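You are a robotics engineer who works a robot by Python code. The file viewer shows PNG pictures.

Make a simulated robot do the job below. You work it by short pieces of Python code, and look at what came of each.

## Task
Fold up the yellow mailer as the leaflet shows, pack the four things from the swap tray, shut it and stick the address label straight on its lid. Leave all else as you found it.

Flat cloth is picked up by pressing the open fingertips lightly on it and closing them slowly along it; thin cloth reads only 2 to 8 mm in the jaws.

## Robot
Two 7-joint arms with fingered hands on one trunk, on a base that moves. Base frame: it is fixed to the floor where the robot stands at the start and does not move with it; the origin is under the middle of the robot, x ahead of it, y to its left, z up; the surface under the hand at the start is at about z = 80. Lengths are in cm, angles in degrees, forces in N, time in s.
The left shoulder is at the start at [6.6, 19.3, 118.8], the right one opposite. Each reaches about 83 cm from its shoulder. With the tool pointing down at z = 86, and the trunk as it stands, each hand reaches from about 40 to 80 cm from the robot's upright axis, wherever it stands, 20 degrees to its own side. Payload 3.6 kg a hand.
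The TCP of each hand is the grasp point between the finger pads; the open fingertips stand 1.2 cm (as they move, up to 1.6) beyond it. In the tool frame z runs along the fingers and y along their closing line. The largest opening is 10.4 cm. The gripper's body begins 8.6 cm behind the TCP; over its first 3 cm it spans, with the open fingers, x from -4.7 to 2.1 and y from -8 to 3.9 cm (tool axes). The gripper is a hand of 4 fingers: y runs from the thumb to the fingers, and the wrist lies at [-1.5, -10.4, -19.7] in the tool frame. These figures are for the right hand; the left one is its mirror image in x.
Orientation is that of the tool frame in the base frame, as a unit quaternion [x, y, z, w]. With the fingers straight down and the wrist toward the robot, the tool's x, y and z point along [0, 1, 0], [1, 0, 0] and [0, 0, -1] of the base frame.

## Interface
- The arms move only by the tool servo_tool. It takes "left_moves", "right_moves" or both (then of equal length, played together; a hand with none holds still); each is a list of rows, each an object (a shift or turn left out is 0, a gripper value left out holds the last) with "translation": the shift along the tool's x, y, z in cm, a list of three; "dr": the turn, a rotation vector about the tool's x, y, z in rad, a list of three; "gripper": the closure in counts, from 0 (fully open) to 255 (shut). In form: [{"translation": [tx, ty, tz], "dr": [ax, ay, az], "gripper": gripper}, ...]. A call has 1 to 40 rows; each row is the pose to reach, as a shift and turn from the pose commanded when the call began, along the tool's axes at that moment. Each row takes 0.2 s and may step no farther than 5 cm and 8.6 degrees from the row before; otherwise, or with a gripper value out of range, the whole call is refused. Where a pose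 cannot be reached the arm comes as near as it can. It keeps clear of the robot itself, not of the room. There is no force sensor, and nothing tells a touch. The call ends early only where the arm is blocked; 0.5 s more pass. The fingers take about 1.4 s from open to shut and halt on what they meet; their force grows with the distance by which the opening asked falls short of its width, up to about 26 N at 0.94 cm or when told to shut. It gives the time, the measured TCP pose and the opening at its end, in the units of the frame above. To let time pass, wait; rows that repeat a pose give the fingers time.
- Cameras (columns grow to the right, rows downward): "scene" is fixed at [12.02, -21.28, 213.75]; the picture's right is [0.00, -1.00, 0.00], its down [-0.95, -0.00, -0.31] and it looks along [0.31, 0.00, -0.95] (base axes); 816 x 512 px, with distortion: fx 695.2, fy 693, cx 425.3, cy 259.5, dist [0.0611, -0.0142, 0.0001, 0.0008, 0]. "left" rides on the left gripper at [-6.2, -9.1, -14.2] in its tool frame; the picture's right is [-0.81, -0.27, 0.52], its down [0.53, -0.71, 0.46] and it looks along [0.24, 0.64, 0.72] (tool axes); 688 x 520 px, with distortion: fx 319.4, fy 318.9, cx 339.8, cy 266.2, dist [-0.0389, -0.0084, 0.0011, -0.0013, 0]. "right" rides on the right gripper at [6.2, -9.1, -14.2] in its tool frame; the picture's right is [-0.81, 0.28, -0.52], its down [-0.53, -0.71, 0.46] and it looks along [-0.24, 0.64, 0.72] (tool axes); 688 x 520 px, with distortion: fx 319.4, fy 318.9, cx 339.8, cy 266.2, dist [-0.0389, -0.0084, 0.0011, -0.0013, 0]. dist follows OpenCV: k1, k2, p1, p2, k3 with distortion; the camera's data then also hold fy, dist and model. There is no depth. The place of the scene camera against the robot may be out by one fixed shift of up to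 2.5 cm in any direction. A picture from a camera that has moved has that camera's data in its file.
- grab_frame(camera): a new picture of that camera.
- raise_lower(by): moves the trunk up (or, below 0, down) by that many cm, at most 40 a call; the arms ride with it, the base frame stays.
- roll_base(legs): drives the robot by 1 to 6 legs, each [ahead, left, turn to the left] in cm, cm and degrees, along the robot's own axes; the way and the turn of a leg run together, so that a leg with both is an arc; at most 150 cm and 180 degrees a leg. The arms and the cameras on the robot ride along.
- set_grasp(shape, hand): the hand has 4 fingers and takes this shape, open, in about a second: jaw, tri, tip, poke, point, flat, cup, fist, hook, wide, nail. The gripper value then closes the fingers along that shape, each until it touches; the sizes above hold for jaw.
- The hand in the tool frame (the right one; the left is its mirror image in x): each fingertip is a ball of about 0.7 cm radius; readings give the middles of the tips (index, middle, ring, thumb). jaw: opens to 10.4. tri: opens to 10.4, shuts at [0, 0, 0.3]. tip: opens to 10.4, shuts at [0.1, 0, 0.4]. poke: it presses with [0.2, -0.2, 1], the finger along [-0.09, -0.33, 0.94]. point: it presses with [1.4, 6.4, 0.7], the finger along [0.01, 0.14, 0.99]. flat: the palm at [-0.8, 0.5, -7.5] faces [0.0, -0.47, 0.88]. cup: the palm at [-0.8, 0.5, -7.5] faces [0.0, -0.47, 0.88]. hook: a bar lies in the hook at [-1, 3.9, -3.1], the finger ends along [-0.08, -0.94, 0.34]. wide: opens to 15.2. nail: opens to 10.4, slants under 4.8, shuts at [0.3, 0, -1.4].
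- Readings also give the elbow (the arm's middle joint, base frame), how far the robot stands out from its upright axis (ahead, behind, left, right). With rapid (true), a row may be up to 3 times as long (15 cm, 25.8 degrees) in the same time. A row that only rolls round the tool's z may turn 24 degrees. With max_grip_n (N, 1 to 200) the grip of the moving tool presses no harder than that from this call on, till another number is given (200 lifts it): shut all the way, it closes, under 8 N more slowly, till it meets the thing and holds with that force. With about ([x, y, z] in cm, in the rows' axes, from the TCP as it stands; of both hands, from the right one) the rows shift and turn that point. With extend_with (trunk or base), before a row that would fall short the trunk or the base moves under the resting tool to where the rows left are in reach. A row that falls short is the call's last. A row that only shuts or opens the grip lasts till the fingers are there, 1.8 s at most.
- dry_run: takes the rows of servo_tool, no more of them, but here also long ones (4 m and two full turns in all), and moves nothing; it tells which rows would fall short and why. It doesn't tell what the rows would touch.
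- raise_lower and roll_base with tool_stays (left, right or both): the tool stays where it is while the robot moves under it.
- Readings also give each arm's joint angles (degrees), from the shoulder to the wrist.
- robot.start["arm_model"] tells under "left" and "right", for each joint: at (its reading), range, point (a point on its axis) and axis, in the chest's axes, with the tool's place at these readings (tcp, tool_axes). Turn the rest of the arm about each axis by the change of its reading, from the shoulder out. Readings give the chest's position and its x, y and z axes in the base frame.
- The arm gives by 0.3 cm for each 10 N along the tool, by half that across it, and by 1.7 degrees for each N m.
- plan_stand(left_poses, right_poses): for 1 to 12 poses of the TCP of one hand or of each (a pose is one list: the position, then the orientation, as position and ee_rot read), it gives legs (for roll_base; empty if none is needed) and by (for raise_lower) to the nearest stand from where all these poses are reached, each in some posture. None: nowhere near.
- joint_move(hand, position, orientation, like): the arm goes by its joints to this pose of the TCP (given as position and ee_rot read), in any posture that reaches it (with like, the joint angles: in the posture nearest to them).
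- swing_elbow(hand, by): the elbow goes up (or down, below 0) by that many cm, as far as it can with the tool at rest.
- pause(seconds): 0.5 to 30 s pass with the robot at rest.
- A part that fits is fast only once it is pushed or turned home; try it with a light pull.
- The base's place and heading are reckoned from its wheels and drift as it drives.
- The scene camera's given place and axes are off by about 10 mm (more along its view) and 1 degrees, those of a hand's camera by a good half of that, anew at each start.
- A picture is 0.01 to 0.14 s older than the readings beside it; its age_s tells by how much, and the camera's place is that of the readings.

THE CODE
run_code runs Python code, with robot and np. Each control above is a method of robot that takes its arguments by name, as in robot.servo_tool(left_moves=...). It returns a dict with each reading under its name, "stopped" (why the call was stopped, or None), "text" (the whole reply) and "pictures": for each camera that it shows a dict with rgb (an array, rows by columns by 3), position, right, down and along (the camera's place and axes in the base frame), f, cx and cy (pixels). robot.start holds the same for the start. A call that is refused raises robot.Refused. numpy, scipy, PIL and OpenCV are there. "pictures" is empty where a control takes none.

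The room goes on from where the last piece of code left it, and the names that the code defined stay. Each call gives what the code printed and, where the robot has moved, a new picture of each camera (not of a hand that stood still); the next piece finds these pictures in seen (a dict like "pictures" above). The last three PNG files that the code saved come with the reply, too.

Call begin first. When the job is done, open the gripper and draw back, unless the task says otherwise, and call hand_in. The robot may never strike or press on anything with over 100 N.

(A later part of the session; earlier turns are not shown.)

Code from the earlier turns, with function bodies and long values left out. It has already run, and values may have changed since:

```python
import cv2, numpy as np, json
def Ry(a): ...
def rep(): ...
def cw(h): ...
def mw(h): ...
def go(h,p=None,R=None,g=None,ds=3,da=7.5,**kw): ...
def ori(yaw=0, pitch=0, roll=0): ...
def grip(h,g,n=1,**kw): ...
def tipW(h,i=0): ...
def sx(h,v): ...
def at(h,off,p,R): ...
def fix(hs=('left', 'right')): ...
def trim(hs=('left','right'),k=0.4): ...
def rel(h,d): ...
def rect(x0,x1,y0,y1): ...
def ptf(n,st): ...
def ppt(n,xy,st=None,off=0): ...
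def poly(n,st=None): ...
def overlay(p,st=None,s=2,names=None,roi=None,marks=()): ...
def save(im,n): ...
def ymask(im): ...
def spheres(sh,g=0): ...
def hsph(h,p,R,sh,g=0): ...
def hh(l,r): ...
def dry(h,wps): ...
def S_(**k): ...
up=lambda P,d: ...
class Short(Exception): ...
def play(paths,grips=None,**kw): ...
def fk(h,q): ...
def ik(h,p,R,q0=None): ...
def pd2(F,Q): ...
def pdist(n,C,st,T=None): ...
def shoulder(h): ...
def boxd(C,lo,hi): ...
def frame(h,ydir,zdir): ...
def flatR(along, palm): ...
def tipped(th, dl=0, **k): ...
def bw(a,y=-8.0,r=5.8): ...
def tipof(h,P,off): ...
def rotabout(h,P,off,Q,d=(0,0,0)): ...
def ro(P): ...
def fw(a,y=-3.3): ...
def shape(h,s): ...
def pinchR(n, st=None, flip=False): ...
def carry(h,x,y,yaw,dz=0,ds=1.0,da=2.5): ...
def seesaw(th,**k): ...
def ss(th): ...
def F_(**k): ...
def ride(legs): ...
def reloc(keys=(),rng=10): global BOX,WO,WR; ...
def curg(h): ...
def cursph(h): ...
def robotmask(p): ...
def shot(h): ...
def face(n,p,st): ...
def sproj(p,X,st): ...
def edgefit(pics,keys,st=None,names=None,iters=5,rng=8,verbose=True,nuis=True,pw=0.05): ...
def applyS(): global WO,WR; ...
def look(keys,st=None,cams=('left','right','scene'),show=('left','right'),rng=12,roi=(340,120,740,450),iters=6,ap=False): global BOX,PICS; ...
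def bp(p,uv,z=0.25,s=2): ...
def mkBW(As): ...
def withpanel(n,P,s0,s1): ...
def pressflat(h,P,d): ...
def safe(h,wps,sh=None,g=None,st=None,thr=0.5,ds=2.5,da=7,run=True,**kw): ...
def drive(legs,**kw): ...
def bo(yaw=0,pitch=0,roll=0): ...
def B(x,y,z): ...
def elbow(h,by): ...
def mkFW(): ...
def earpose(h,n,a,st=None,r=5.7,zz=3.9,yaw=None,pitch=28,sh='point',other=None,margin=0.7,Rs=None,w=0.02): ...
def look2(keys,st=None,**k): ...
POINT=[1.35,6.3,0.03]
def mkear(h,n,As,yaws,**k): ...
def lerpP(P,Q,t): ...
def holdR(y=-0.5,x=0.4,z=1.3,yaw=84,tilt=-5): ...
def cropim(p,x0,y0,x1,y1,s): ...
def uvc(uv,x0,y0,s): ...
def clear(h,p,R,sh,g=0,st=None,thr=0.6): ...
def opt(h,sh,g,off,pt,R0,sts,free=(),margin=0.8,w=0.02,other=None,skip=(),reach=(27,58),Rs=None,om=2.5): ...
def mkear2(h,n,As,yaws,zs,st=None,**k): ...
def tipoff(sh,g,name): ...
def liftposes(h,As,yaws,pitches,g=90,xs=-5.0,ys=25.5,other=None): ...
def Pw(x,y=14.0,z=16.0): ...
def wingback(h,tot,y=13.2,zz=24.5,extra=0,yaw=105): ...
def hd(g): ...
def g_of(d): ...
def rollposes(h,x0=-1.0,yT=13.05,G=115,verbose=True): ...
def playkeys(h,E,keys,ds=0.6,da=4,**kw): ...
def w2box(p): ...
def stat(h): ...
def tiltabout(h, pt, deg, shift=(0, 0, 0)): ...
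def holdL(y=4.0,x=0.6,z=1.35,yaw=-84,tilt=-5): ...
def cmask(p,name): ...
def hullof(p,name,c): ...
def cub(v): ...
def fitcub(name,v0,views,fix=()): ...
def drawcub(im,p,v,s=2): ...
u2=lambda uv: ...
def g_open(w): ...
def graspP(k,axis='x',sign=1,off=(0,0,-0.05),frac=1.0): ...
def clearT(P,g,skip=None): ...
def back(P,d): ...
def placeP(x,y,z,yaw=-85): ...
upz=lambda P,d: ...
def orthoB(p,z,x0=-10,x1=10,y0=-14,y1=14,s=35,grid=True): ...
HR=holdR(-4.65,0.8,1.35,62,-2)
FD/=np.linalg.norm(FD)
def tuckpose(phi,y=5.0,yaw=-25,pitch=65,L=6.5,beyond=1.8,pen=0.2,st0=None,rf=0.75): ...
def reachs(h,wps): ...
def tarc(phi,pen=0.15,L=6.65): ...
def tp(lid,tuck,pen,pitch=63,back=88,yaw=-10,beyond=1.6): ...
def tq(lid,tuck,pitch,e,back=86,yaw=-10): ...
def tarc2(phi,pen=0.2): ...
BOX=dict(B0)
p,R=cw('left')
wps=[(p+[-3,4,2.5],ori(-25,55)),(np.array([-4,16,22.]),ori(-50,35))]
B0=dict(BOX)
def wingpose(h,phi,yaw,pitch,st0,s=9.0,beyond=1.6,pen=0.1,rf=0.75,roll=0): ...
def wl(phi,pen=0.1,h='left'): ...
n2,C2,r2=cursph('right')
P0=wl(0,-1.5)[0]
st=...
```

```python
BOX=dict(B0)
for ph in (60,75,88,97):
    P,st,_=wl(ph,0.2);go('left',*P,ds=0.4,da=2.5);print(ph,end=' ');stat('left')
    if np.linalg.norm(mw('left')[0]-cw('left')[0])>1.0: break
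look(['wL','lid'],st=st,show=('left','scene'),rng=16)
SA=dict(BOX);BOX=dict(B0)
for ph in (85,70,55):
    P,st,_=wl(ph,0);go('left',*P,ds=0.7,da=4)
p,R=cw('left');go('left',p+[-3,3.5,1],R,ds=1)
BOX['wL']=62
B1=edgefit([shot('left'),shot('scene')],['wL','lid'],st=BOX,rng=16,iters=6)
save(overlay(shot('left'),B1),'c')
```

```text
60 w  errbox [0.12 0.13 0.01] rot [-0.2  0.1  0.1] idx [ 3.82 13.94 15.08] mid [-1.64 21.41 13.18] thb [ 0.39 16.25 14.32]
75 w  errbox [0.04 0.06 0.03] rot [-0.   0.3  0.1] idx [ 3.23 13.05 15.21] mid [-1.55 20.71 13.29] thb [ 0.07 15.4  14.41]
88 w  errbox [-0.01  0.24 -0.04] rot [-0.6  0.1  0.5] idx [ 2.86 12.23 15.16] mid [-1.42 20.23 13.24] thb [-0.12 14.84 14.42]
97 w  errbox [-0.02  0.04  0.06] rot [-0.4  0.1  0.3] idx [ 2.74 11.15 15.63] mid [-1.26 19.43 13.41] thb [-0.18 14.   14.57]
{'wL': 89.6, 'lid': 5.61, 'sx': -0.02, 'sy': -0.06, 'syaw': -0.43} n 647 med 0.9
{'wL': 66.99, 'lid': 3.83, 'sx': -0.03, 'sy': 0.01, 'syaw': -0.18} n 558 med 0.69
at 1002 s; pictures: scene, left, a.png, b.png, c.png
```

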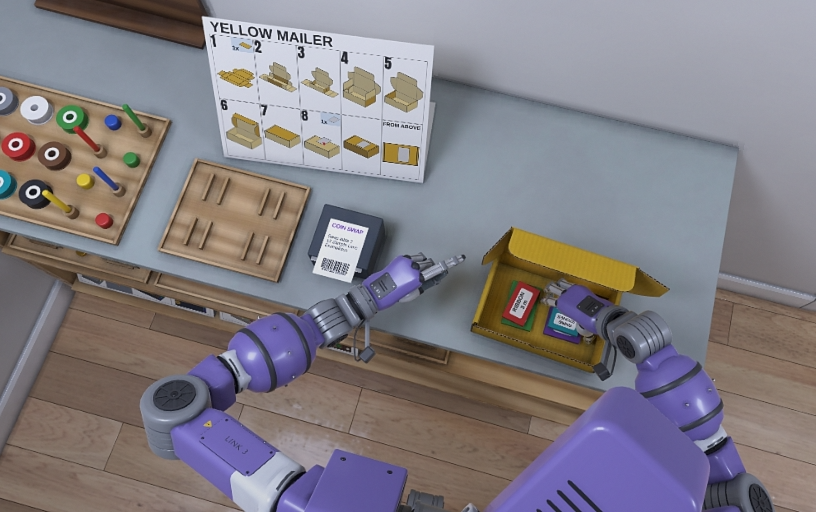

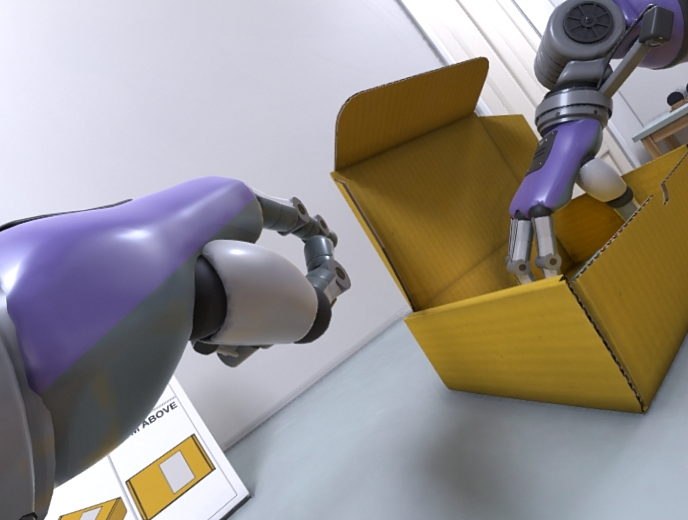

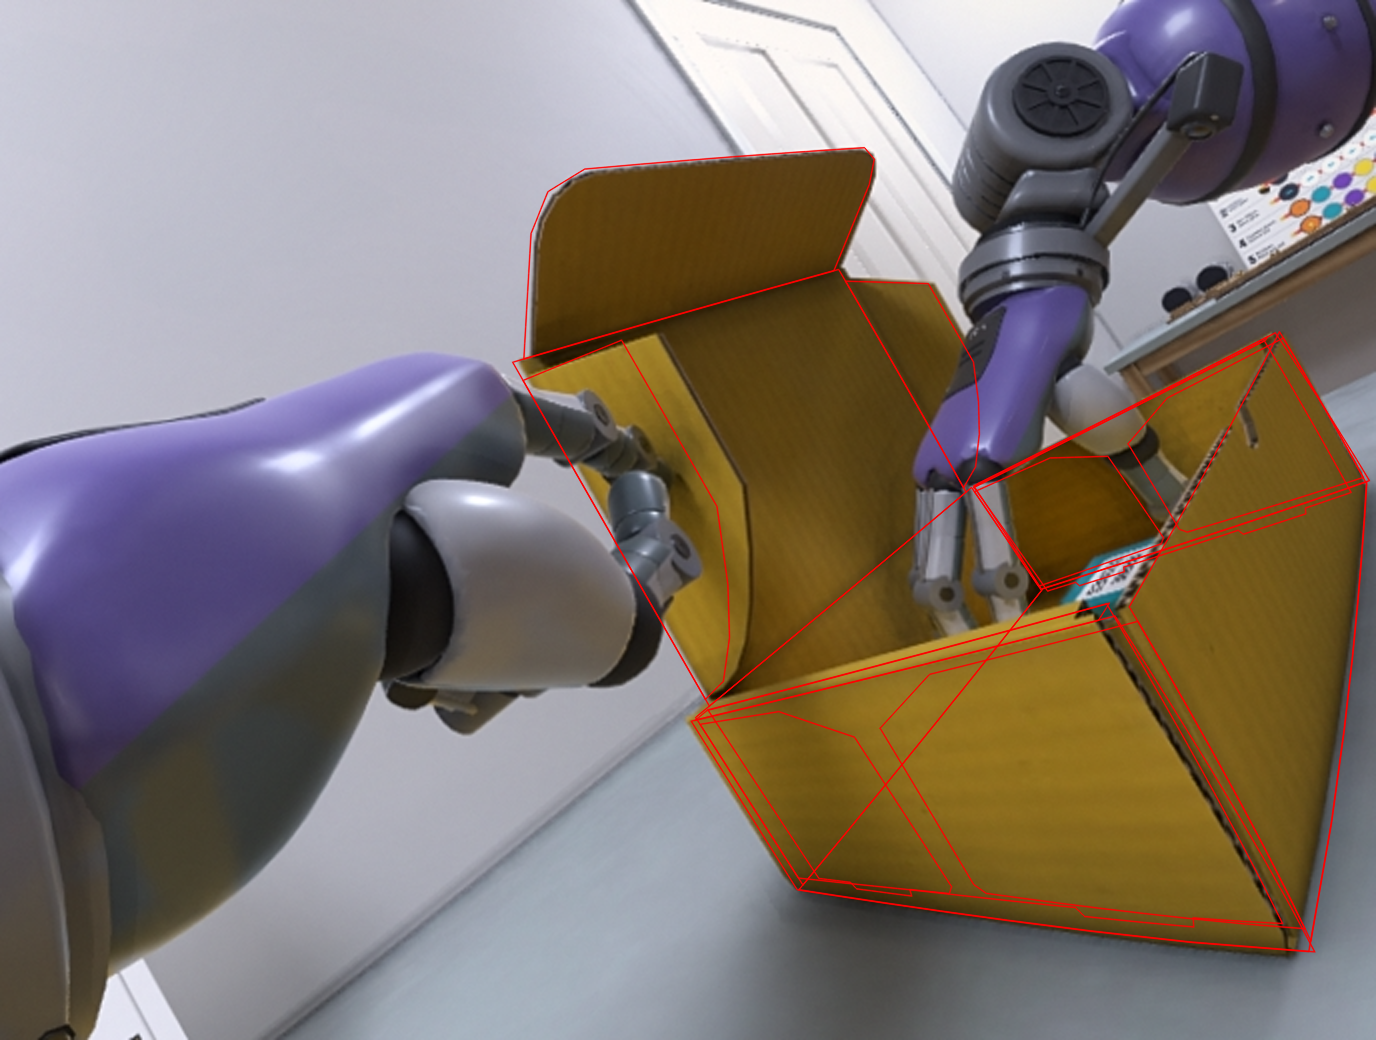

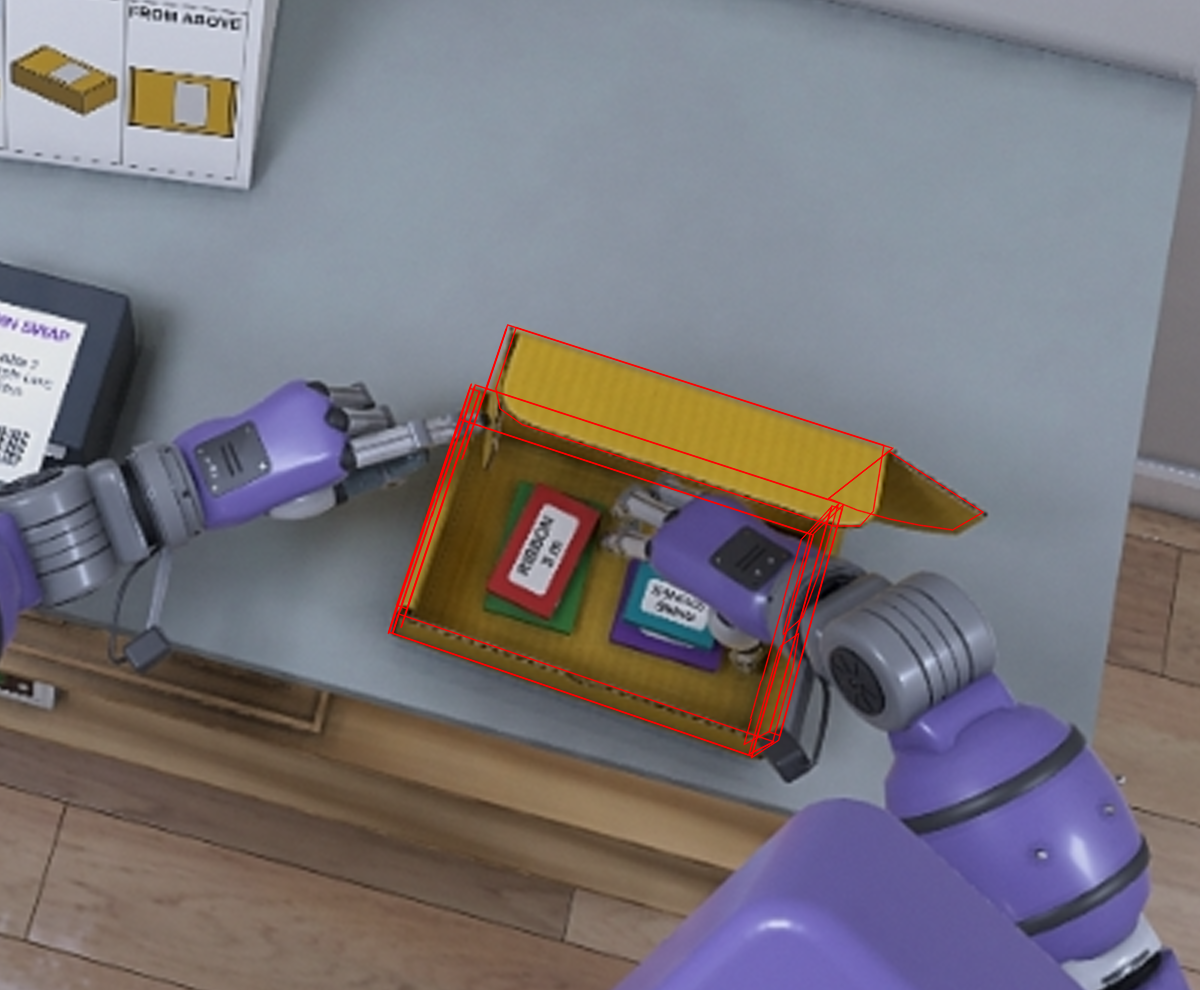

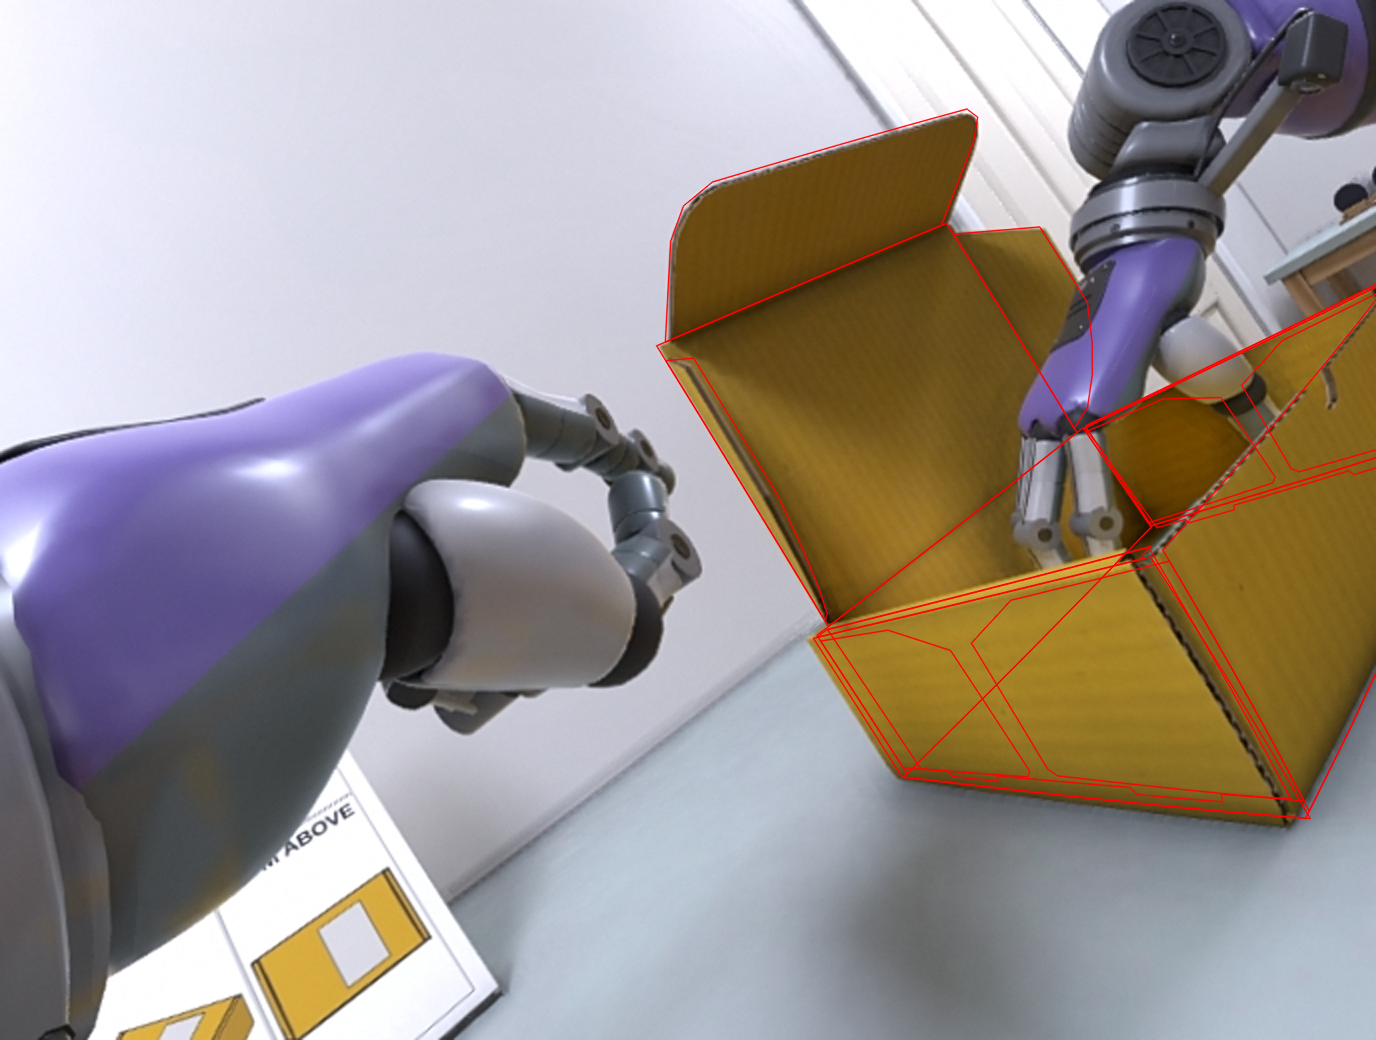

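```python
BOX.update(wL=64.5,lid=3.6,sideL=88,sideR=87.5);B0=dict(BOX)
go('right',*upz(HR,1.2),ds=0.6)
Pa=(HR[0]+[-2.0,0.6,9.5],HR[1])
safe('right',[upz(HR,2.5),Pa,(np.array([-10,-26,14.]),ori(60,25))],thr=0.3)
HL=holdL(4.85,-3.2,1.35,-78,-2)
n,C,r=hsph('left',*HL,'jaw',22)
print([(k,np.round(w2box(c),2)) for k,c in zip(n,C) if k.endswith('T')], clear('left',*HL,'jaw',22,thr=2))
safe('left',[(np.array([-9,19,16.]),ori(-65,22))])
shape('left','jaw')
grip('left',22)
look(['x','y','yaw','lid','wL','wR','tuck'],show=('left','right','scene'),rng=10)
```

```text
[('idxT', array([-2.65, -0.56,  1.03])), ('midT', array([-0.99, -0.21,  1.09])), ('ringT', array([0.67, 0.15, 1.15])), ('thbT', array([-4.32, 10.14,  1.06]))] ['base:idxT 0.1', 'front:thb 1.9', 'efL:thbT 0.8', 'sideL:thbT 1.1', 'spL:thb 1.8', 'inL:thbT 0.5', 'wL:wrist 1.5', 'table:idxT 0.3']
{'x': -3.95, 'y': -3.4, 'yaw': -4.45, 'lid': 4.09, 'wL': 65.31, 'wR': 11.17, 'tuck': 62.62, 'sx': 0.02, 'sy': -0.23, 'syaw': 0.43} n 1043 med 0.62
at 1011 s; pictures: scene, right, left, a.png, b.png, c.png
```

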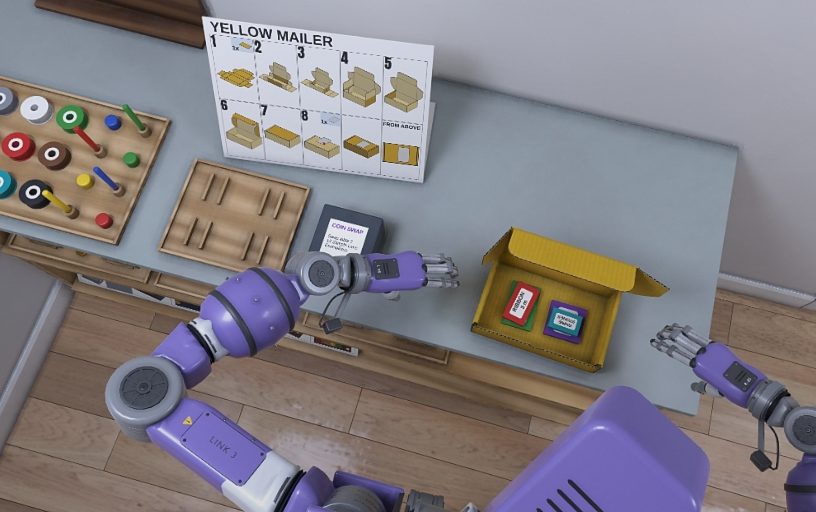

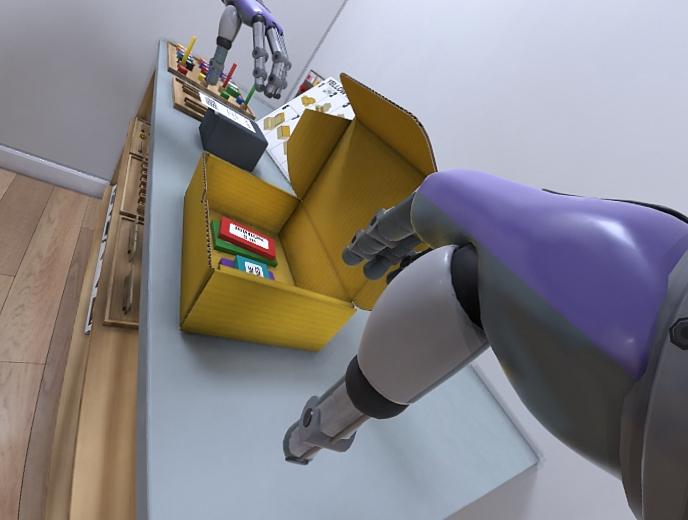

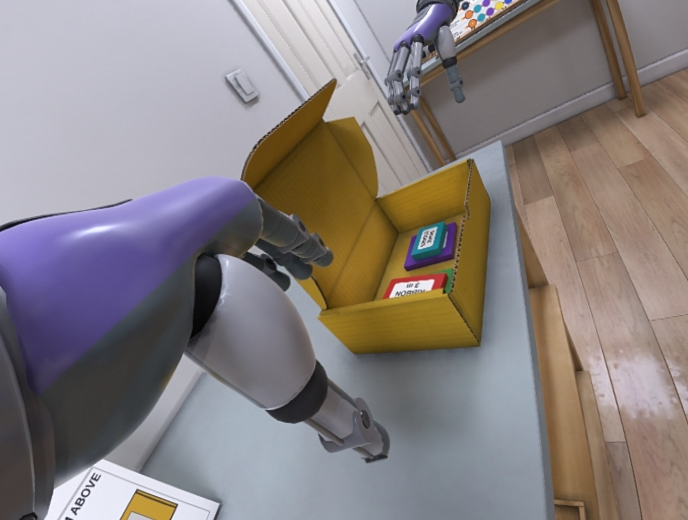

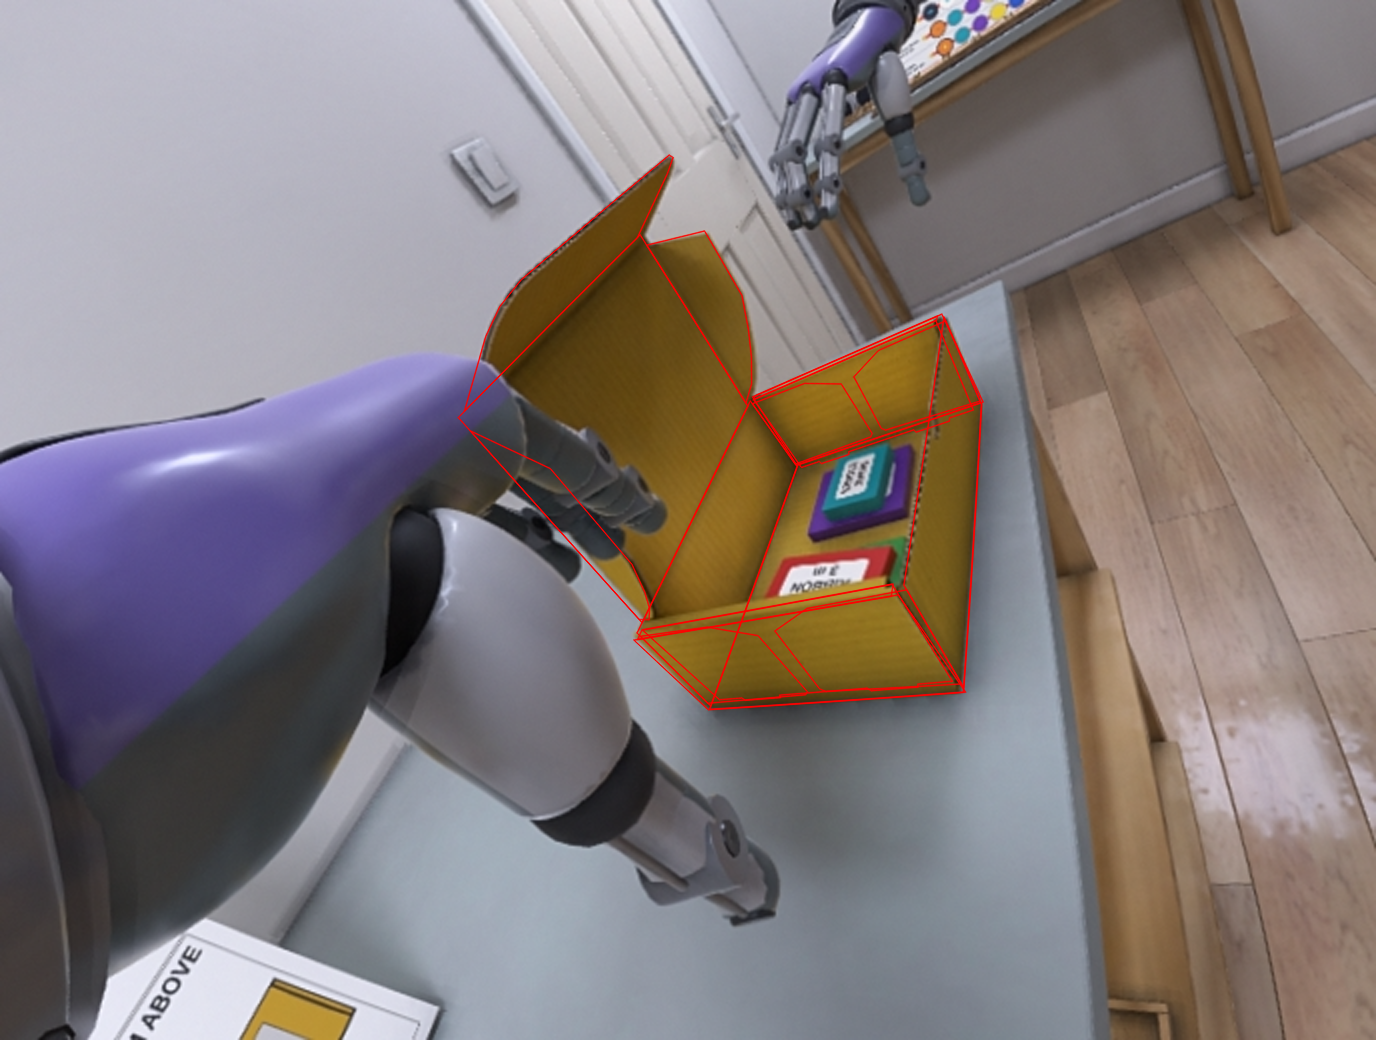

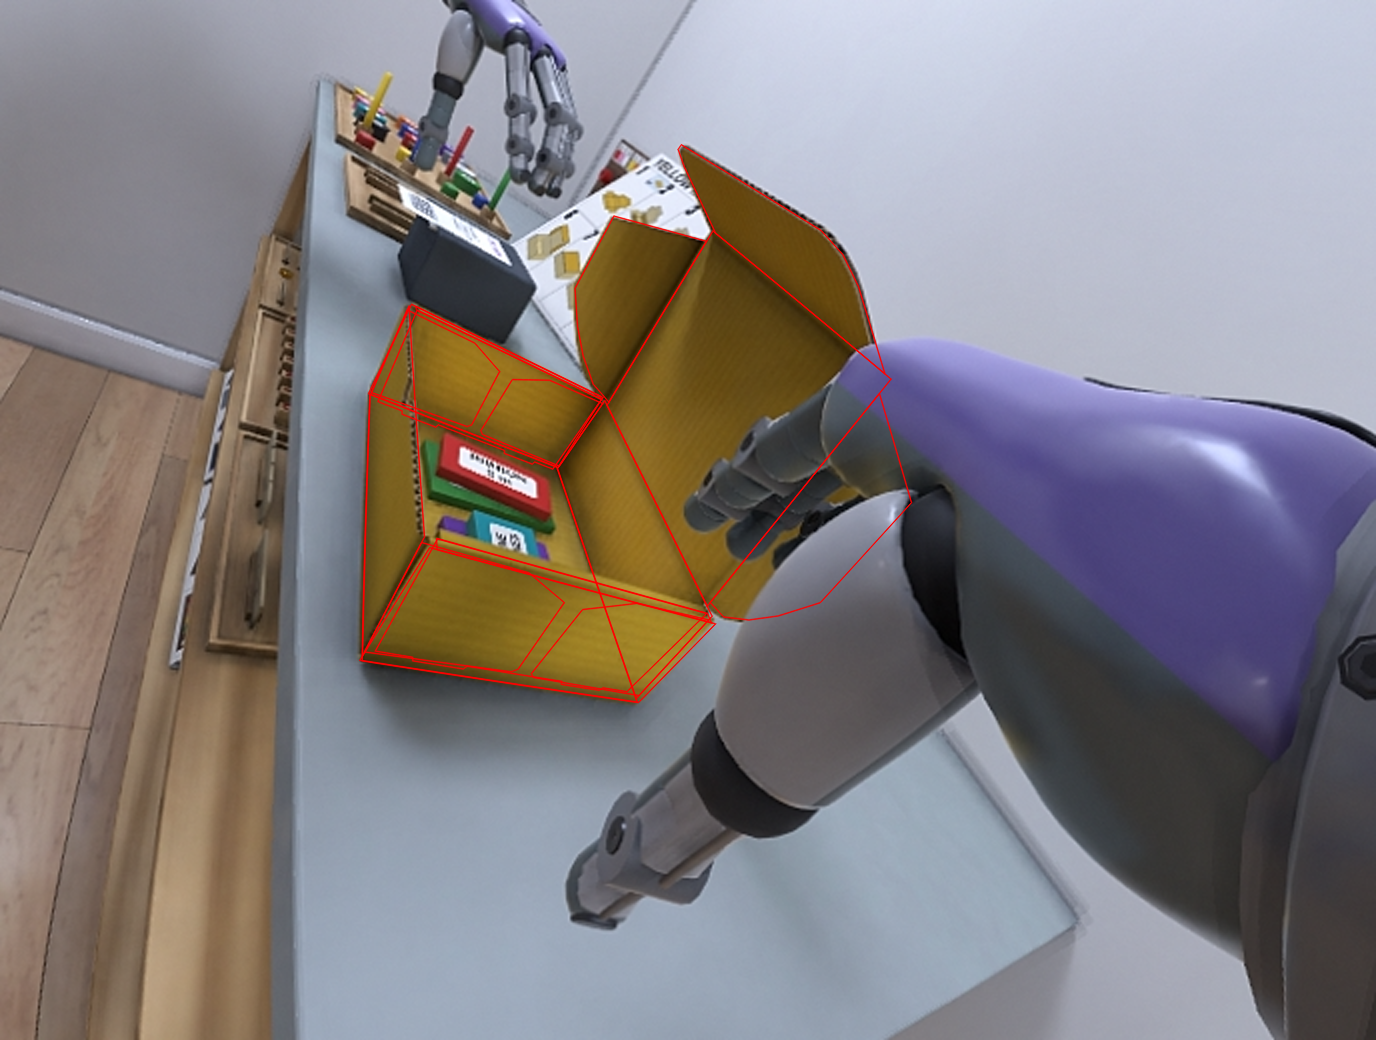

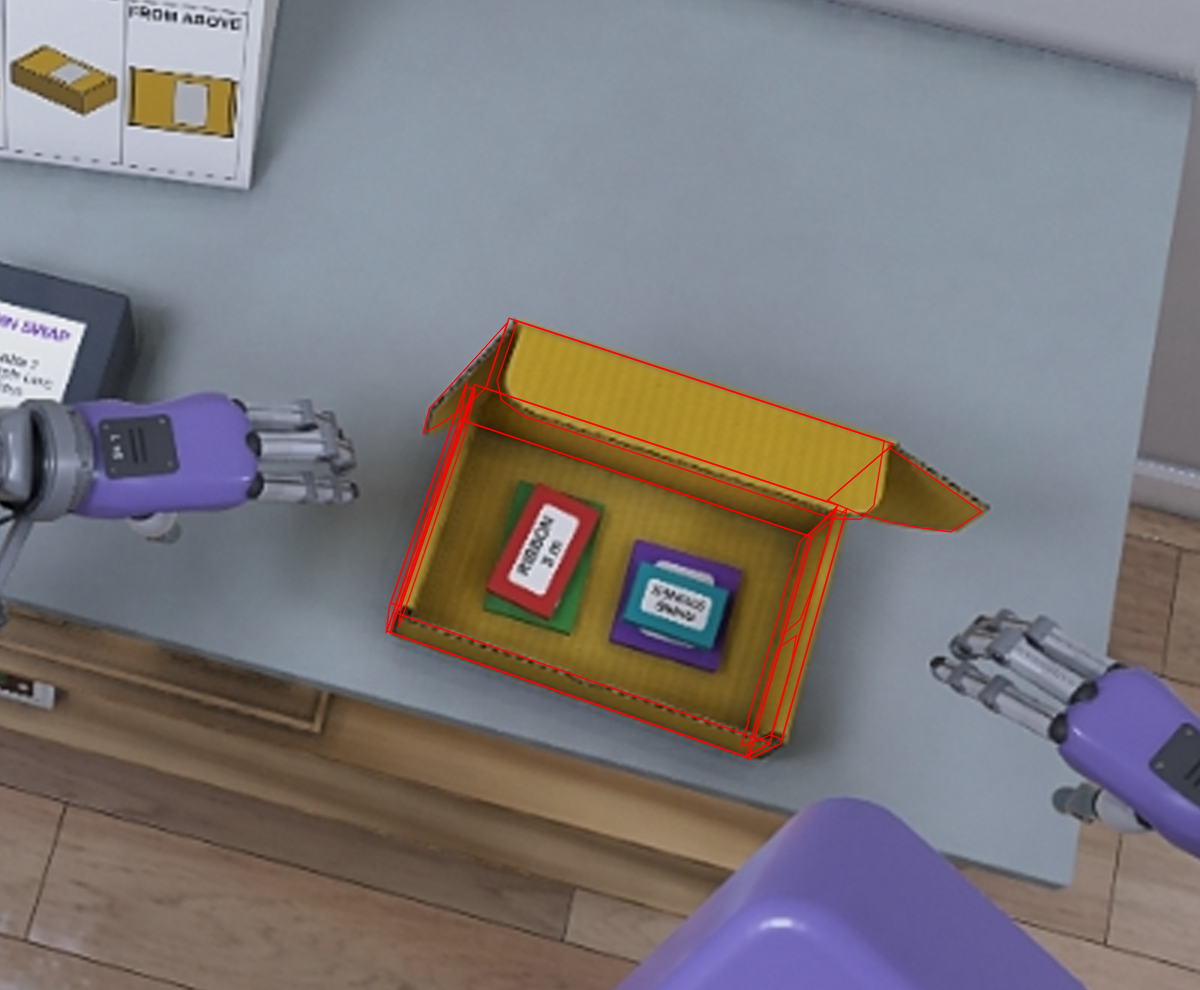

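```python
BOX.update(x=-3.93,y=-3.5,yaw=-4.25,wR=10);B0=dict(BOX)
HL=holdL(4.7,-3.2,1.35,-78,-2)
n,C,r=hsph('left',*HL,'jaw',42)
print([(k,np.round(w2box(c),2)) for k,c in zip(n,C) if k.endswith('T')], clear('left',*HL,'jaw',42,thr=2))
safe('left',[upz(HL,9.5)],g=42,thr=0.4)
safe('left',[upz(HL,0.8)],thr=0.3)
go('left',*HL,ds=0.4);stat('left')
go('left',*upz(HL,-0.55),ds=0.4);stat('left')
shape('right','point')
def wr_(phi,pen=0.1,h='right'):
    lid=np.interp(phi,[10,25,45,70,100],[4,6,7,5,4])
    yaw=np.interp(phi,[0,45,95],[35,35,50])
    return wingpose(h,phi,yaw,52,S_(lid=lid),pen=pen,beyond=1.9)
n2,C2,r2=cursph('left')
for ph in (10,30,45,60,75,90,100):
    P,st,d=wr_(ph);n1,C1,r1=hsph('right',*P,'point')
    tip=P[0]+P[1]@sx('right',POINT);Rt,tt=ptf('wR',st)
    print(ph,np.round(w2box(tip),1),np.round((tip-tt)@Rt-[14.9,-11.05,0],1),round((np.linalg.norm(C1[:,None]-C2[None],axis=2)-r1[:,None]-r2[None]).min(),1),round(np.linalg.norm(C1[n1.index('wrist')]-shoulder('right'))),clear('right',*P,'point',0,st,thr=1),clear('left',*mw('left'),'jaw',42,st,thr=0.8))
print(dry('right',[wr_(p)[0] for p in range(10,101,5)]))
```

```text
[('idxT', array([-2.74, -0.31,  1.02])), ('midT', array([-1.07,  0.04,  1.08])), ('ringT', array([0.59, 0.39, 1.14])), ('thbT', array([-4.23,  9.6 ,  1.04]))] ['base:idxT 0.1', 'front:thb 1.9', 'efL:thbT 1.4', 'sideL:thbT 1.7', 'spL:thb 2.0', 'inL:thbT 1.0', 'wL:wrist 1.3', 'table:idxT 0.3']
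w  errbox [0.15 0.17 0.15] rot [-0.1 -0.3  0.1] idx [-2.56 -0.21  1.19] mid [-0.89  0.27  1.16] thb [-4.12  9.79  1.18]
w  errbox [ 0.03 -0.02  0.53] rot [-0.1 -0.4 -0.1] idx [-2.72 -0.3   1.01] mid [-1.02  0.08  0.99] thb [-4.21  9.76  1.  ]
10 [  8.  -16.8  15.4] [ 8.  -5.5 -1.6] 19.6 42 ['wR:idx -0.1'] ['base:thbT 0.1', 'table:thbT 0.3']
30 [  5.7 -16.1  15.2] [ 7.9 -5.  -1.3] 18.1 40 ['wR:idx -0.1'] ['base:thbT 0.1', 'table:thbT 0.3']
45 [  4.3 -15.1  15. ] [ 7.9 -4.7 -0.9] 16.8 39 ['wR:idx -0.1'] ['base:thbT 0.1', 'table:thbT 0.3']
60 [  3.6 -13.9  15. ] [ 7.9 -4.5 -0.7] 15.6 39 ['wR:idxT -0.1'] ['base:thbT 0.1', 'table:thbT 0.3']
75 [  3.1 -12.9  15.1] [ 8.  -4.4 -0.7] 14.5 40 ['wR:idxT -0.1'] ['base:thbT 0.1', 'table:thbT 0.3']
90 [  2.7 -11.8  15.1] [ 8.  -4.6 -0.7] 13.4 41 ['wR:idxT -0.1'] ['base:thbT 0.1', 'table:thbT 0.3']
100 [  2.5 -10.9  15.1] [ 8.  -4.8 -0.7] 12.7 41 ['wR:idxT -0.1'] ['base:thbT 0.1', 'table:thbT 0.3']
['every row is in reach']
at 1018 s; pictures: scene, right, left
```

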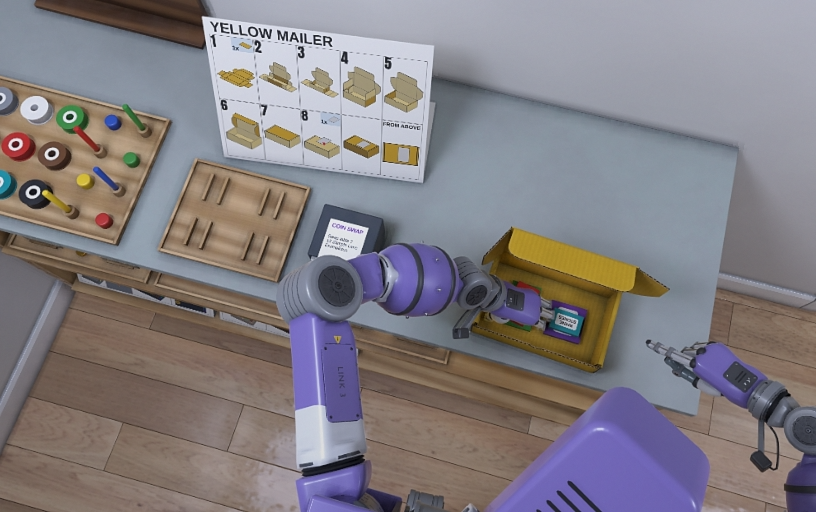

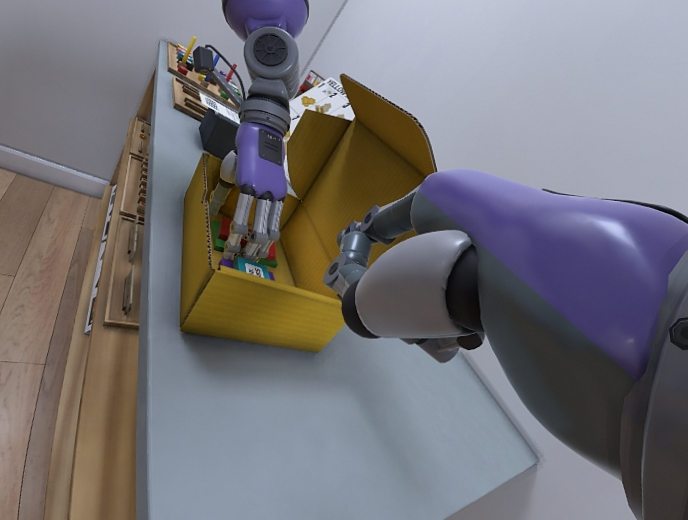

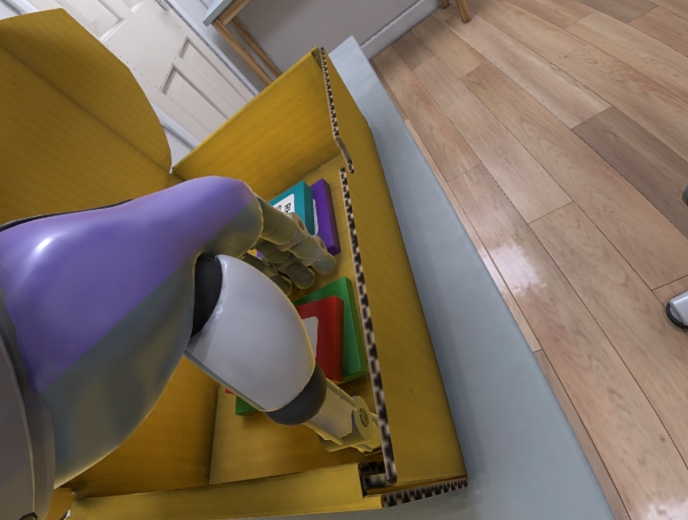

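```python
P0=wr_(8,-1.5)[0]
safe('right',[(P0[0]+[-3,-3,1.0],P0[1]),P0])
for ph in (10,22,34,46,60,75,86,94):
    P,st,_=wr_(ph,0.2);go('right',*P,ds=0.4,da=2.5);print(ph,end=' ');stat('right')
    if np.linalg.norm(mw('right')[0]-cw('right')[0])>1.0: break
look(['wR','lid'],st=st,show=('left','right','scene'),rng=16)
SA=dict(BOX);BOX=dict(B0)
```

```text
10 w  errbox [-0.02  0.04 -0.03] rot [-0.   0.1  0.1] idx [  7.86 -16.73  14.85] mid [  2.03 -23.7   13.43] thb [  4.28 -18.73  14.5 ]
22 w  errbox [ 0.   -0.02  0.08] rot [ 0.2 -0.3 -0.3] idx [  6.49 -16.36  15.79] mid [  0.52 -23.38  13.36] thb [  2.81 -18.45  14.47]
34 w  errbox [-0.08 -0.    0.08] rot [ 0.4 -0.3 -0.2] idx [  4.97 -15.75  15.2 ] mid [ -0.82 -22.77  13.2 ] thb [  1.45 -17.83  14.32]
46 w  errbox [-0.11 -0.11  0.  ] rot [ 0.3 -0.4 -0.5] idx [  4.01 -14.92  15.17] mid [ -1.9  -22.05  12.99] thb [  0.38 -17.11  14.11]
60 w  errbox [-0.2  -0.14 -0.08] rot [ 0.4 -0.   0.2] idx [  3.23 -14.12  14.77] mid [ -2.01 -21.47  12.95] thb [ -0.16 -16.36  14.07]
75 w  errbox [ 0.01 -0.17  0.07] rot [ 0.2 -0.3 -0.4] idx [  3.03 -13.23  15.  ] mid [ -1.71 -20.83  13.16] thb [ -0.22 -15.6   14.27]
86 w  errbox [-0.21 -0.15 -0.02] rot [ 0.4 -0.1 -0.2] idx [  2.44 -12.03  15.17] mid [ -1.77 -20.26  13.09] thb [ -0.59 -14.95  14.21]
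94 w  errbox [-0.17 -0.02  0.04] rot [ 0.4 -0.3 -0.1] idx [  2.21 -11.45  15.3 ] mid [ -1.59 -19.66  13.17] thb [ -0.65 -14.3   14.28]
{'wR': 88.64, 'lid': 7.18, 'sx': -0.05, 'sy': -0.21, 'syaw': 0.17} n 564 med 0.9
at 1029 s; pictures: scene, right, left, a.png, b.png, c.png
```

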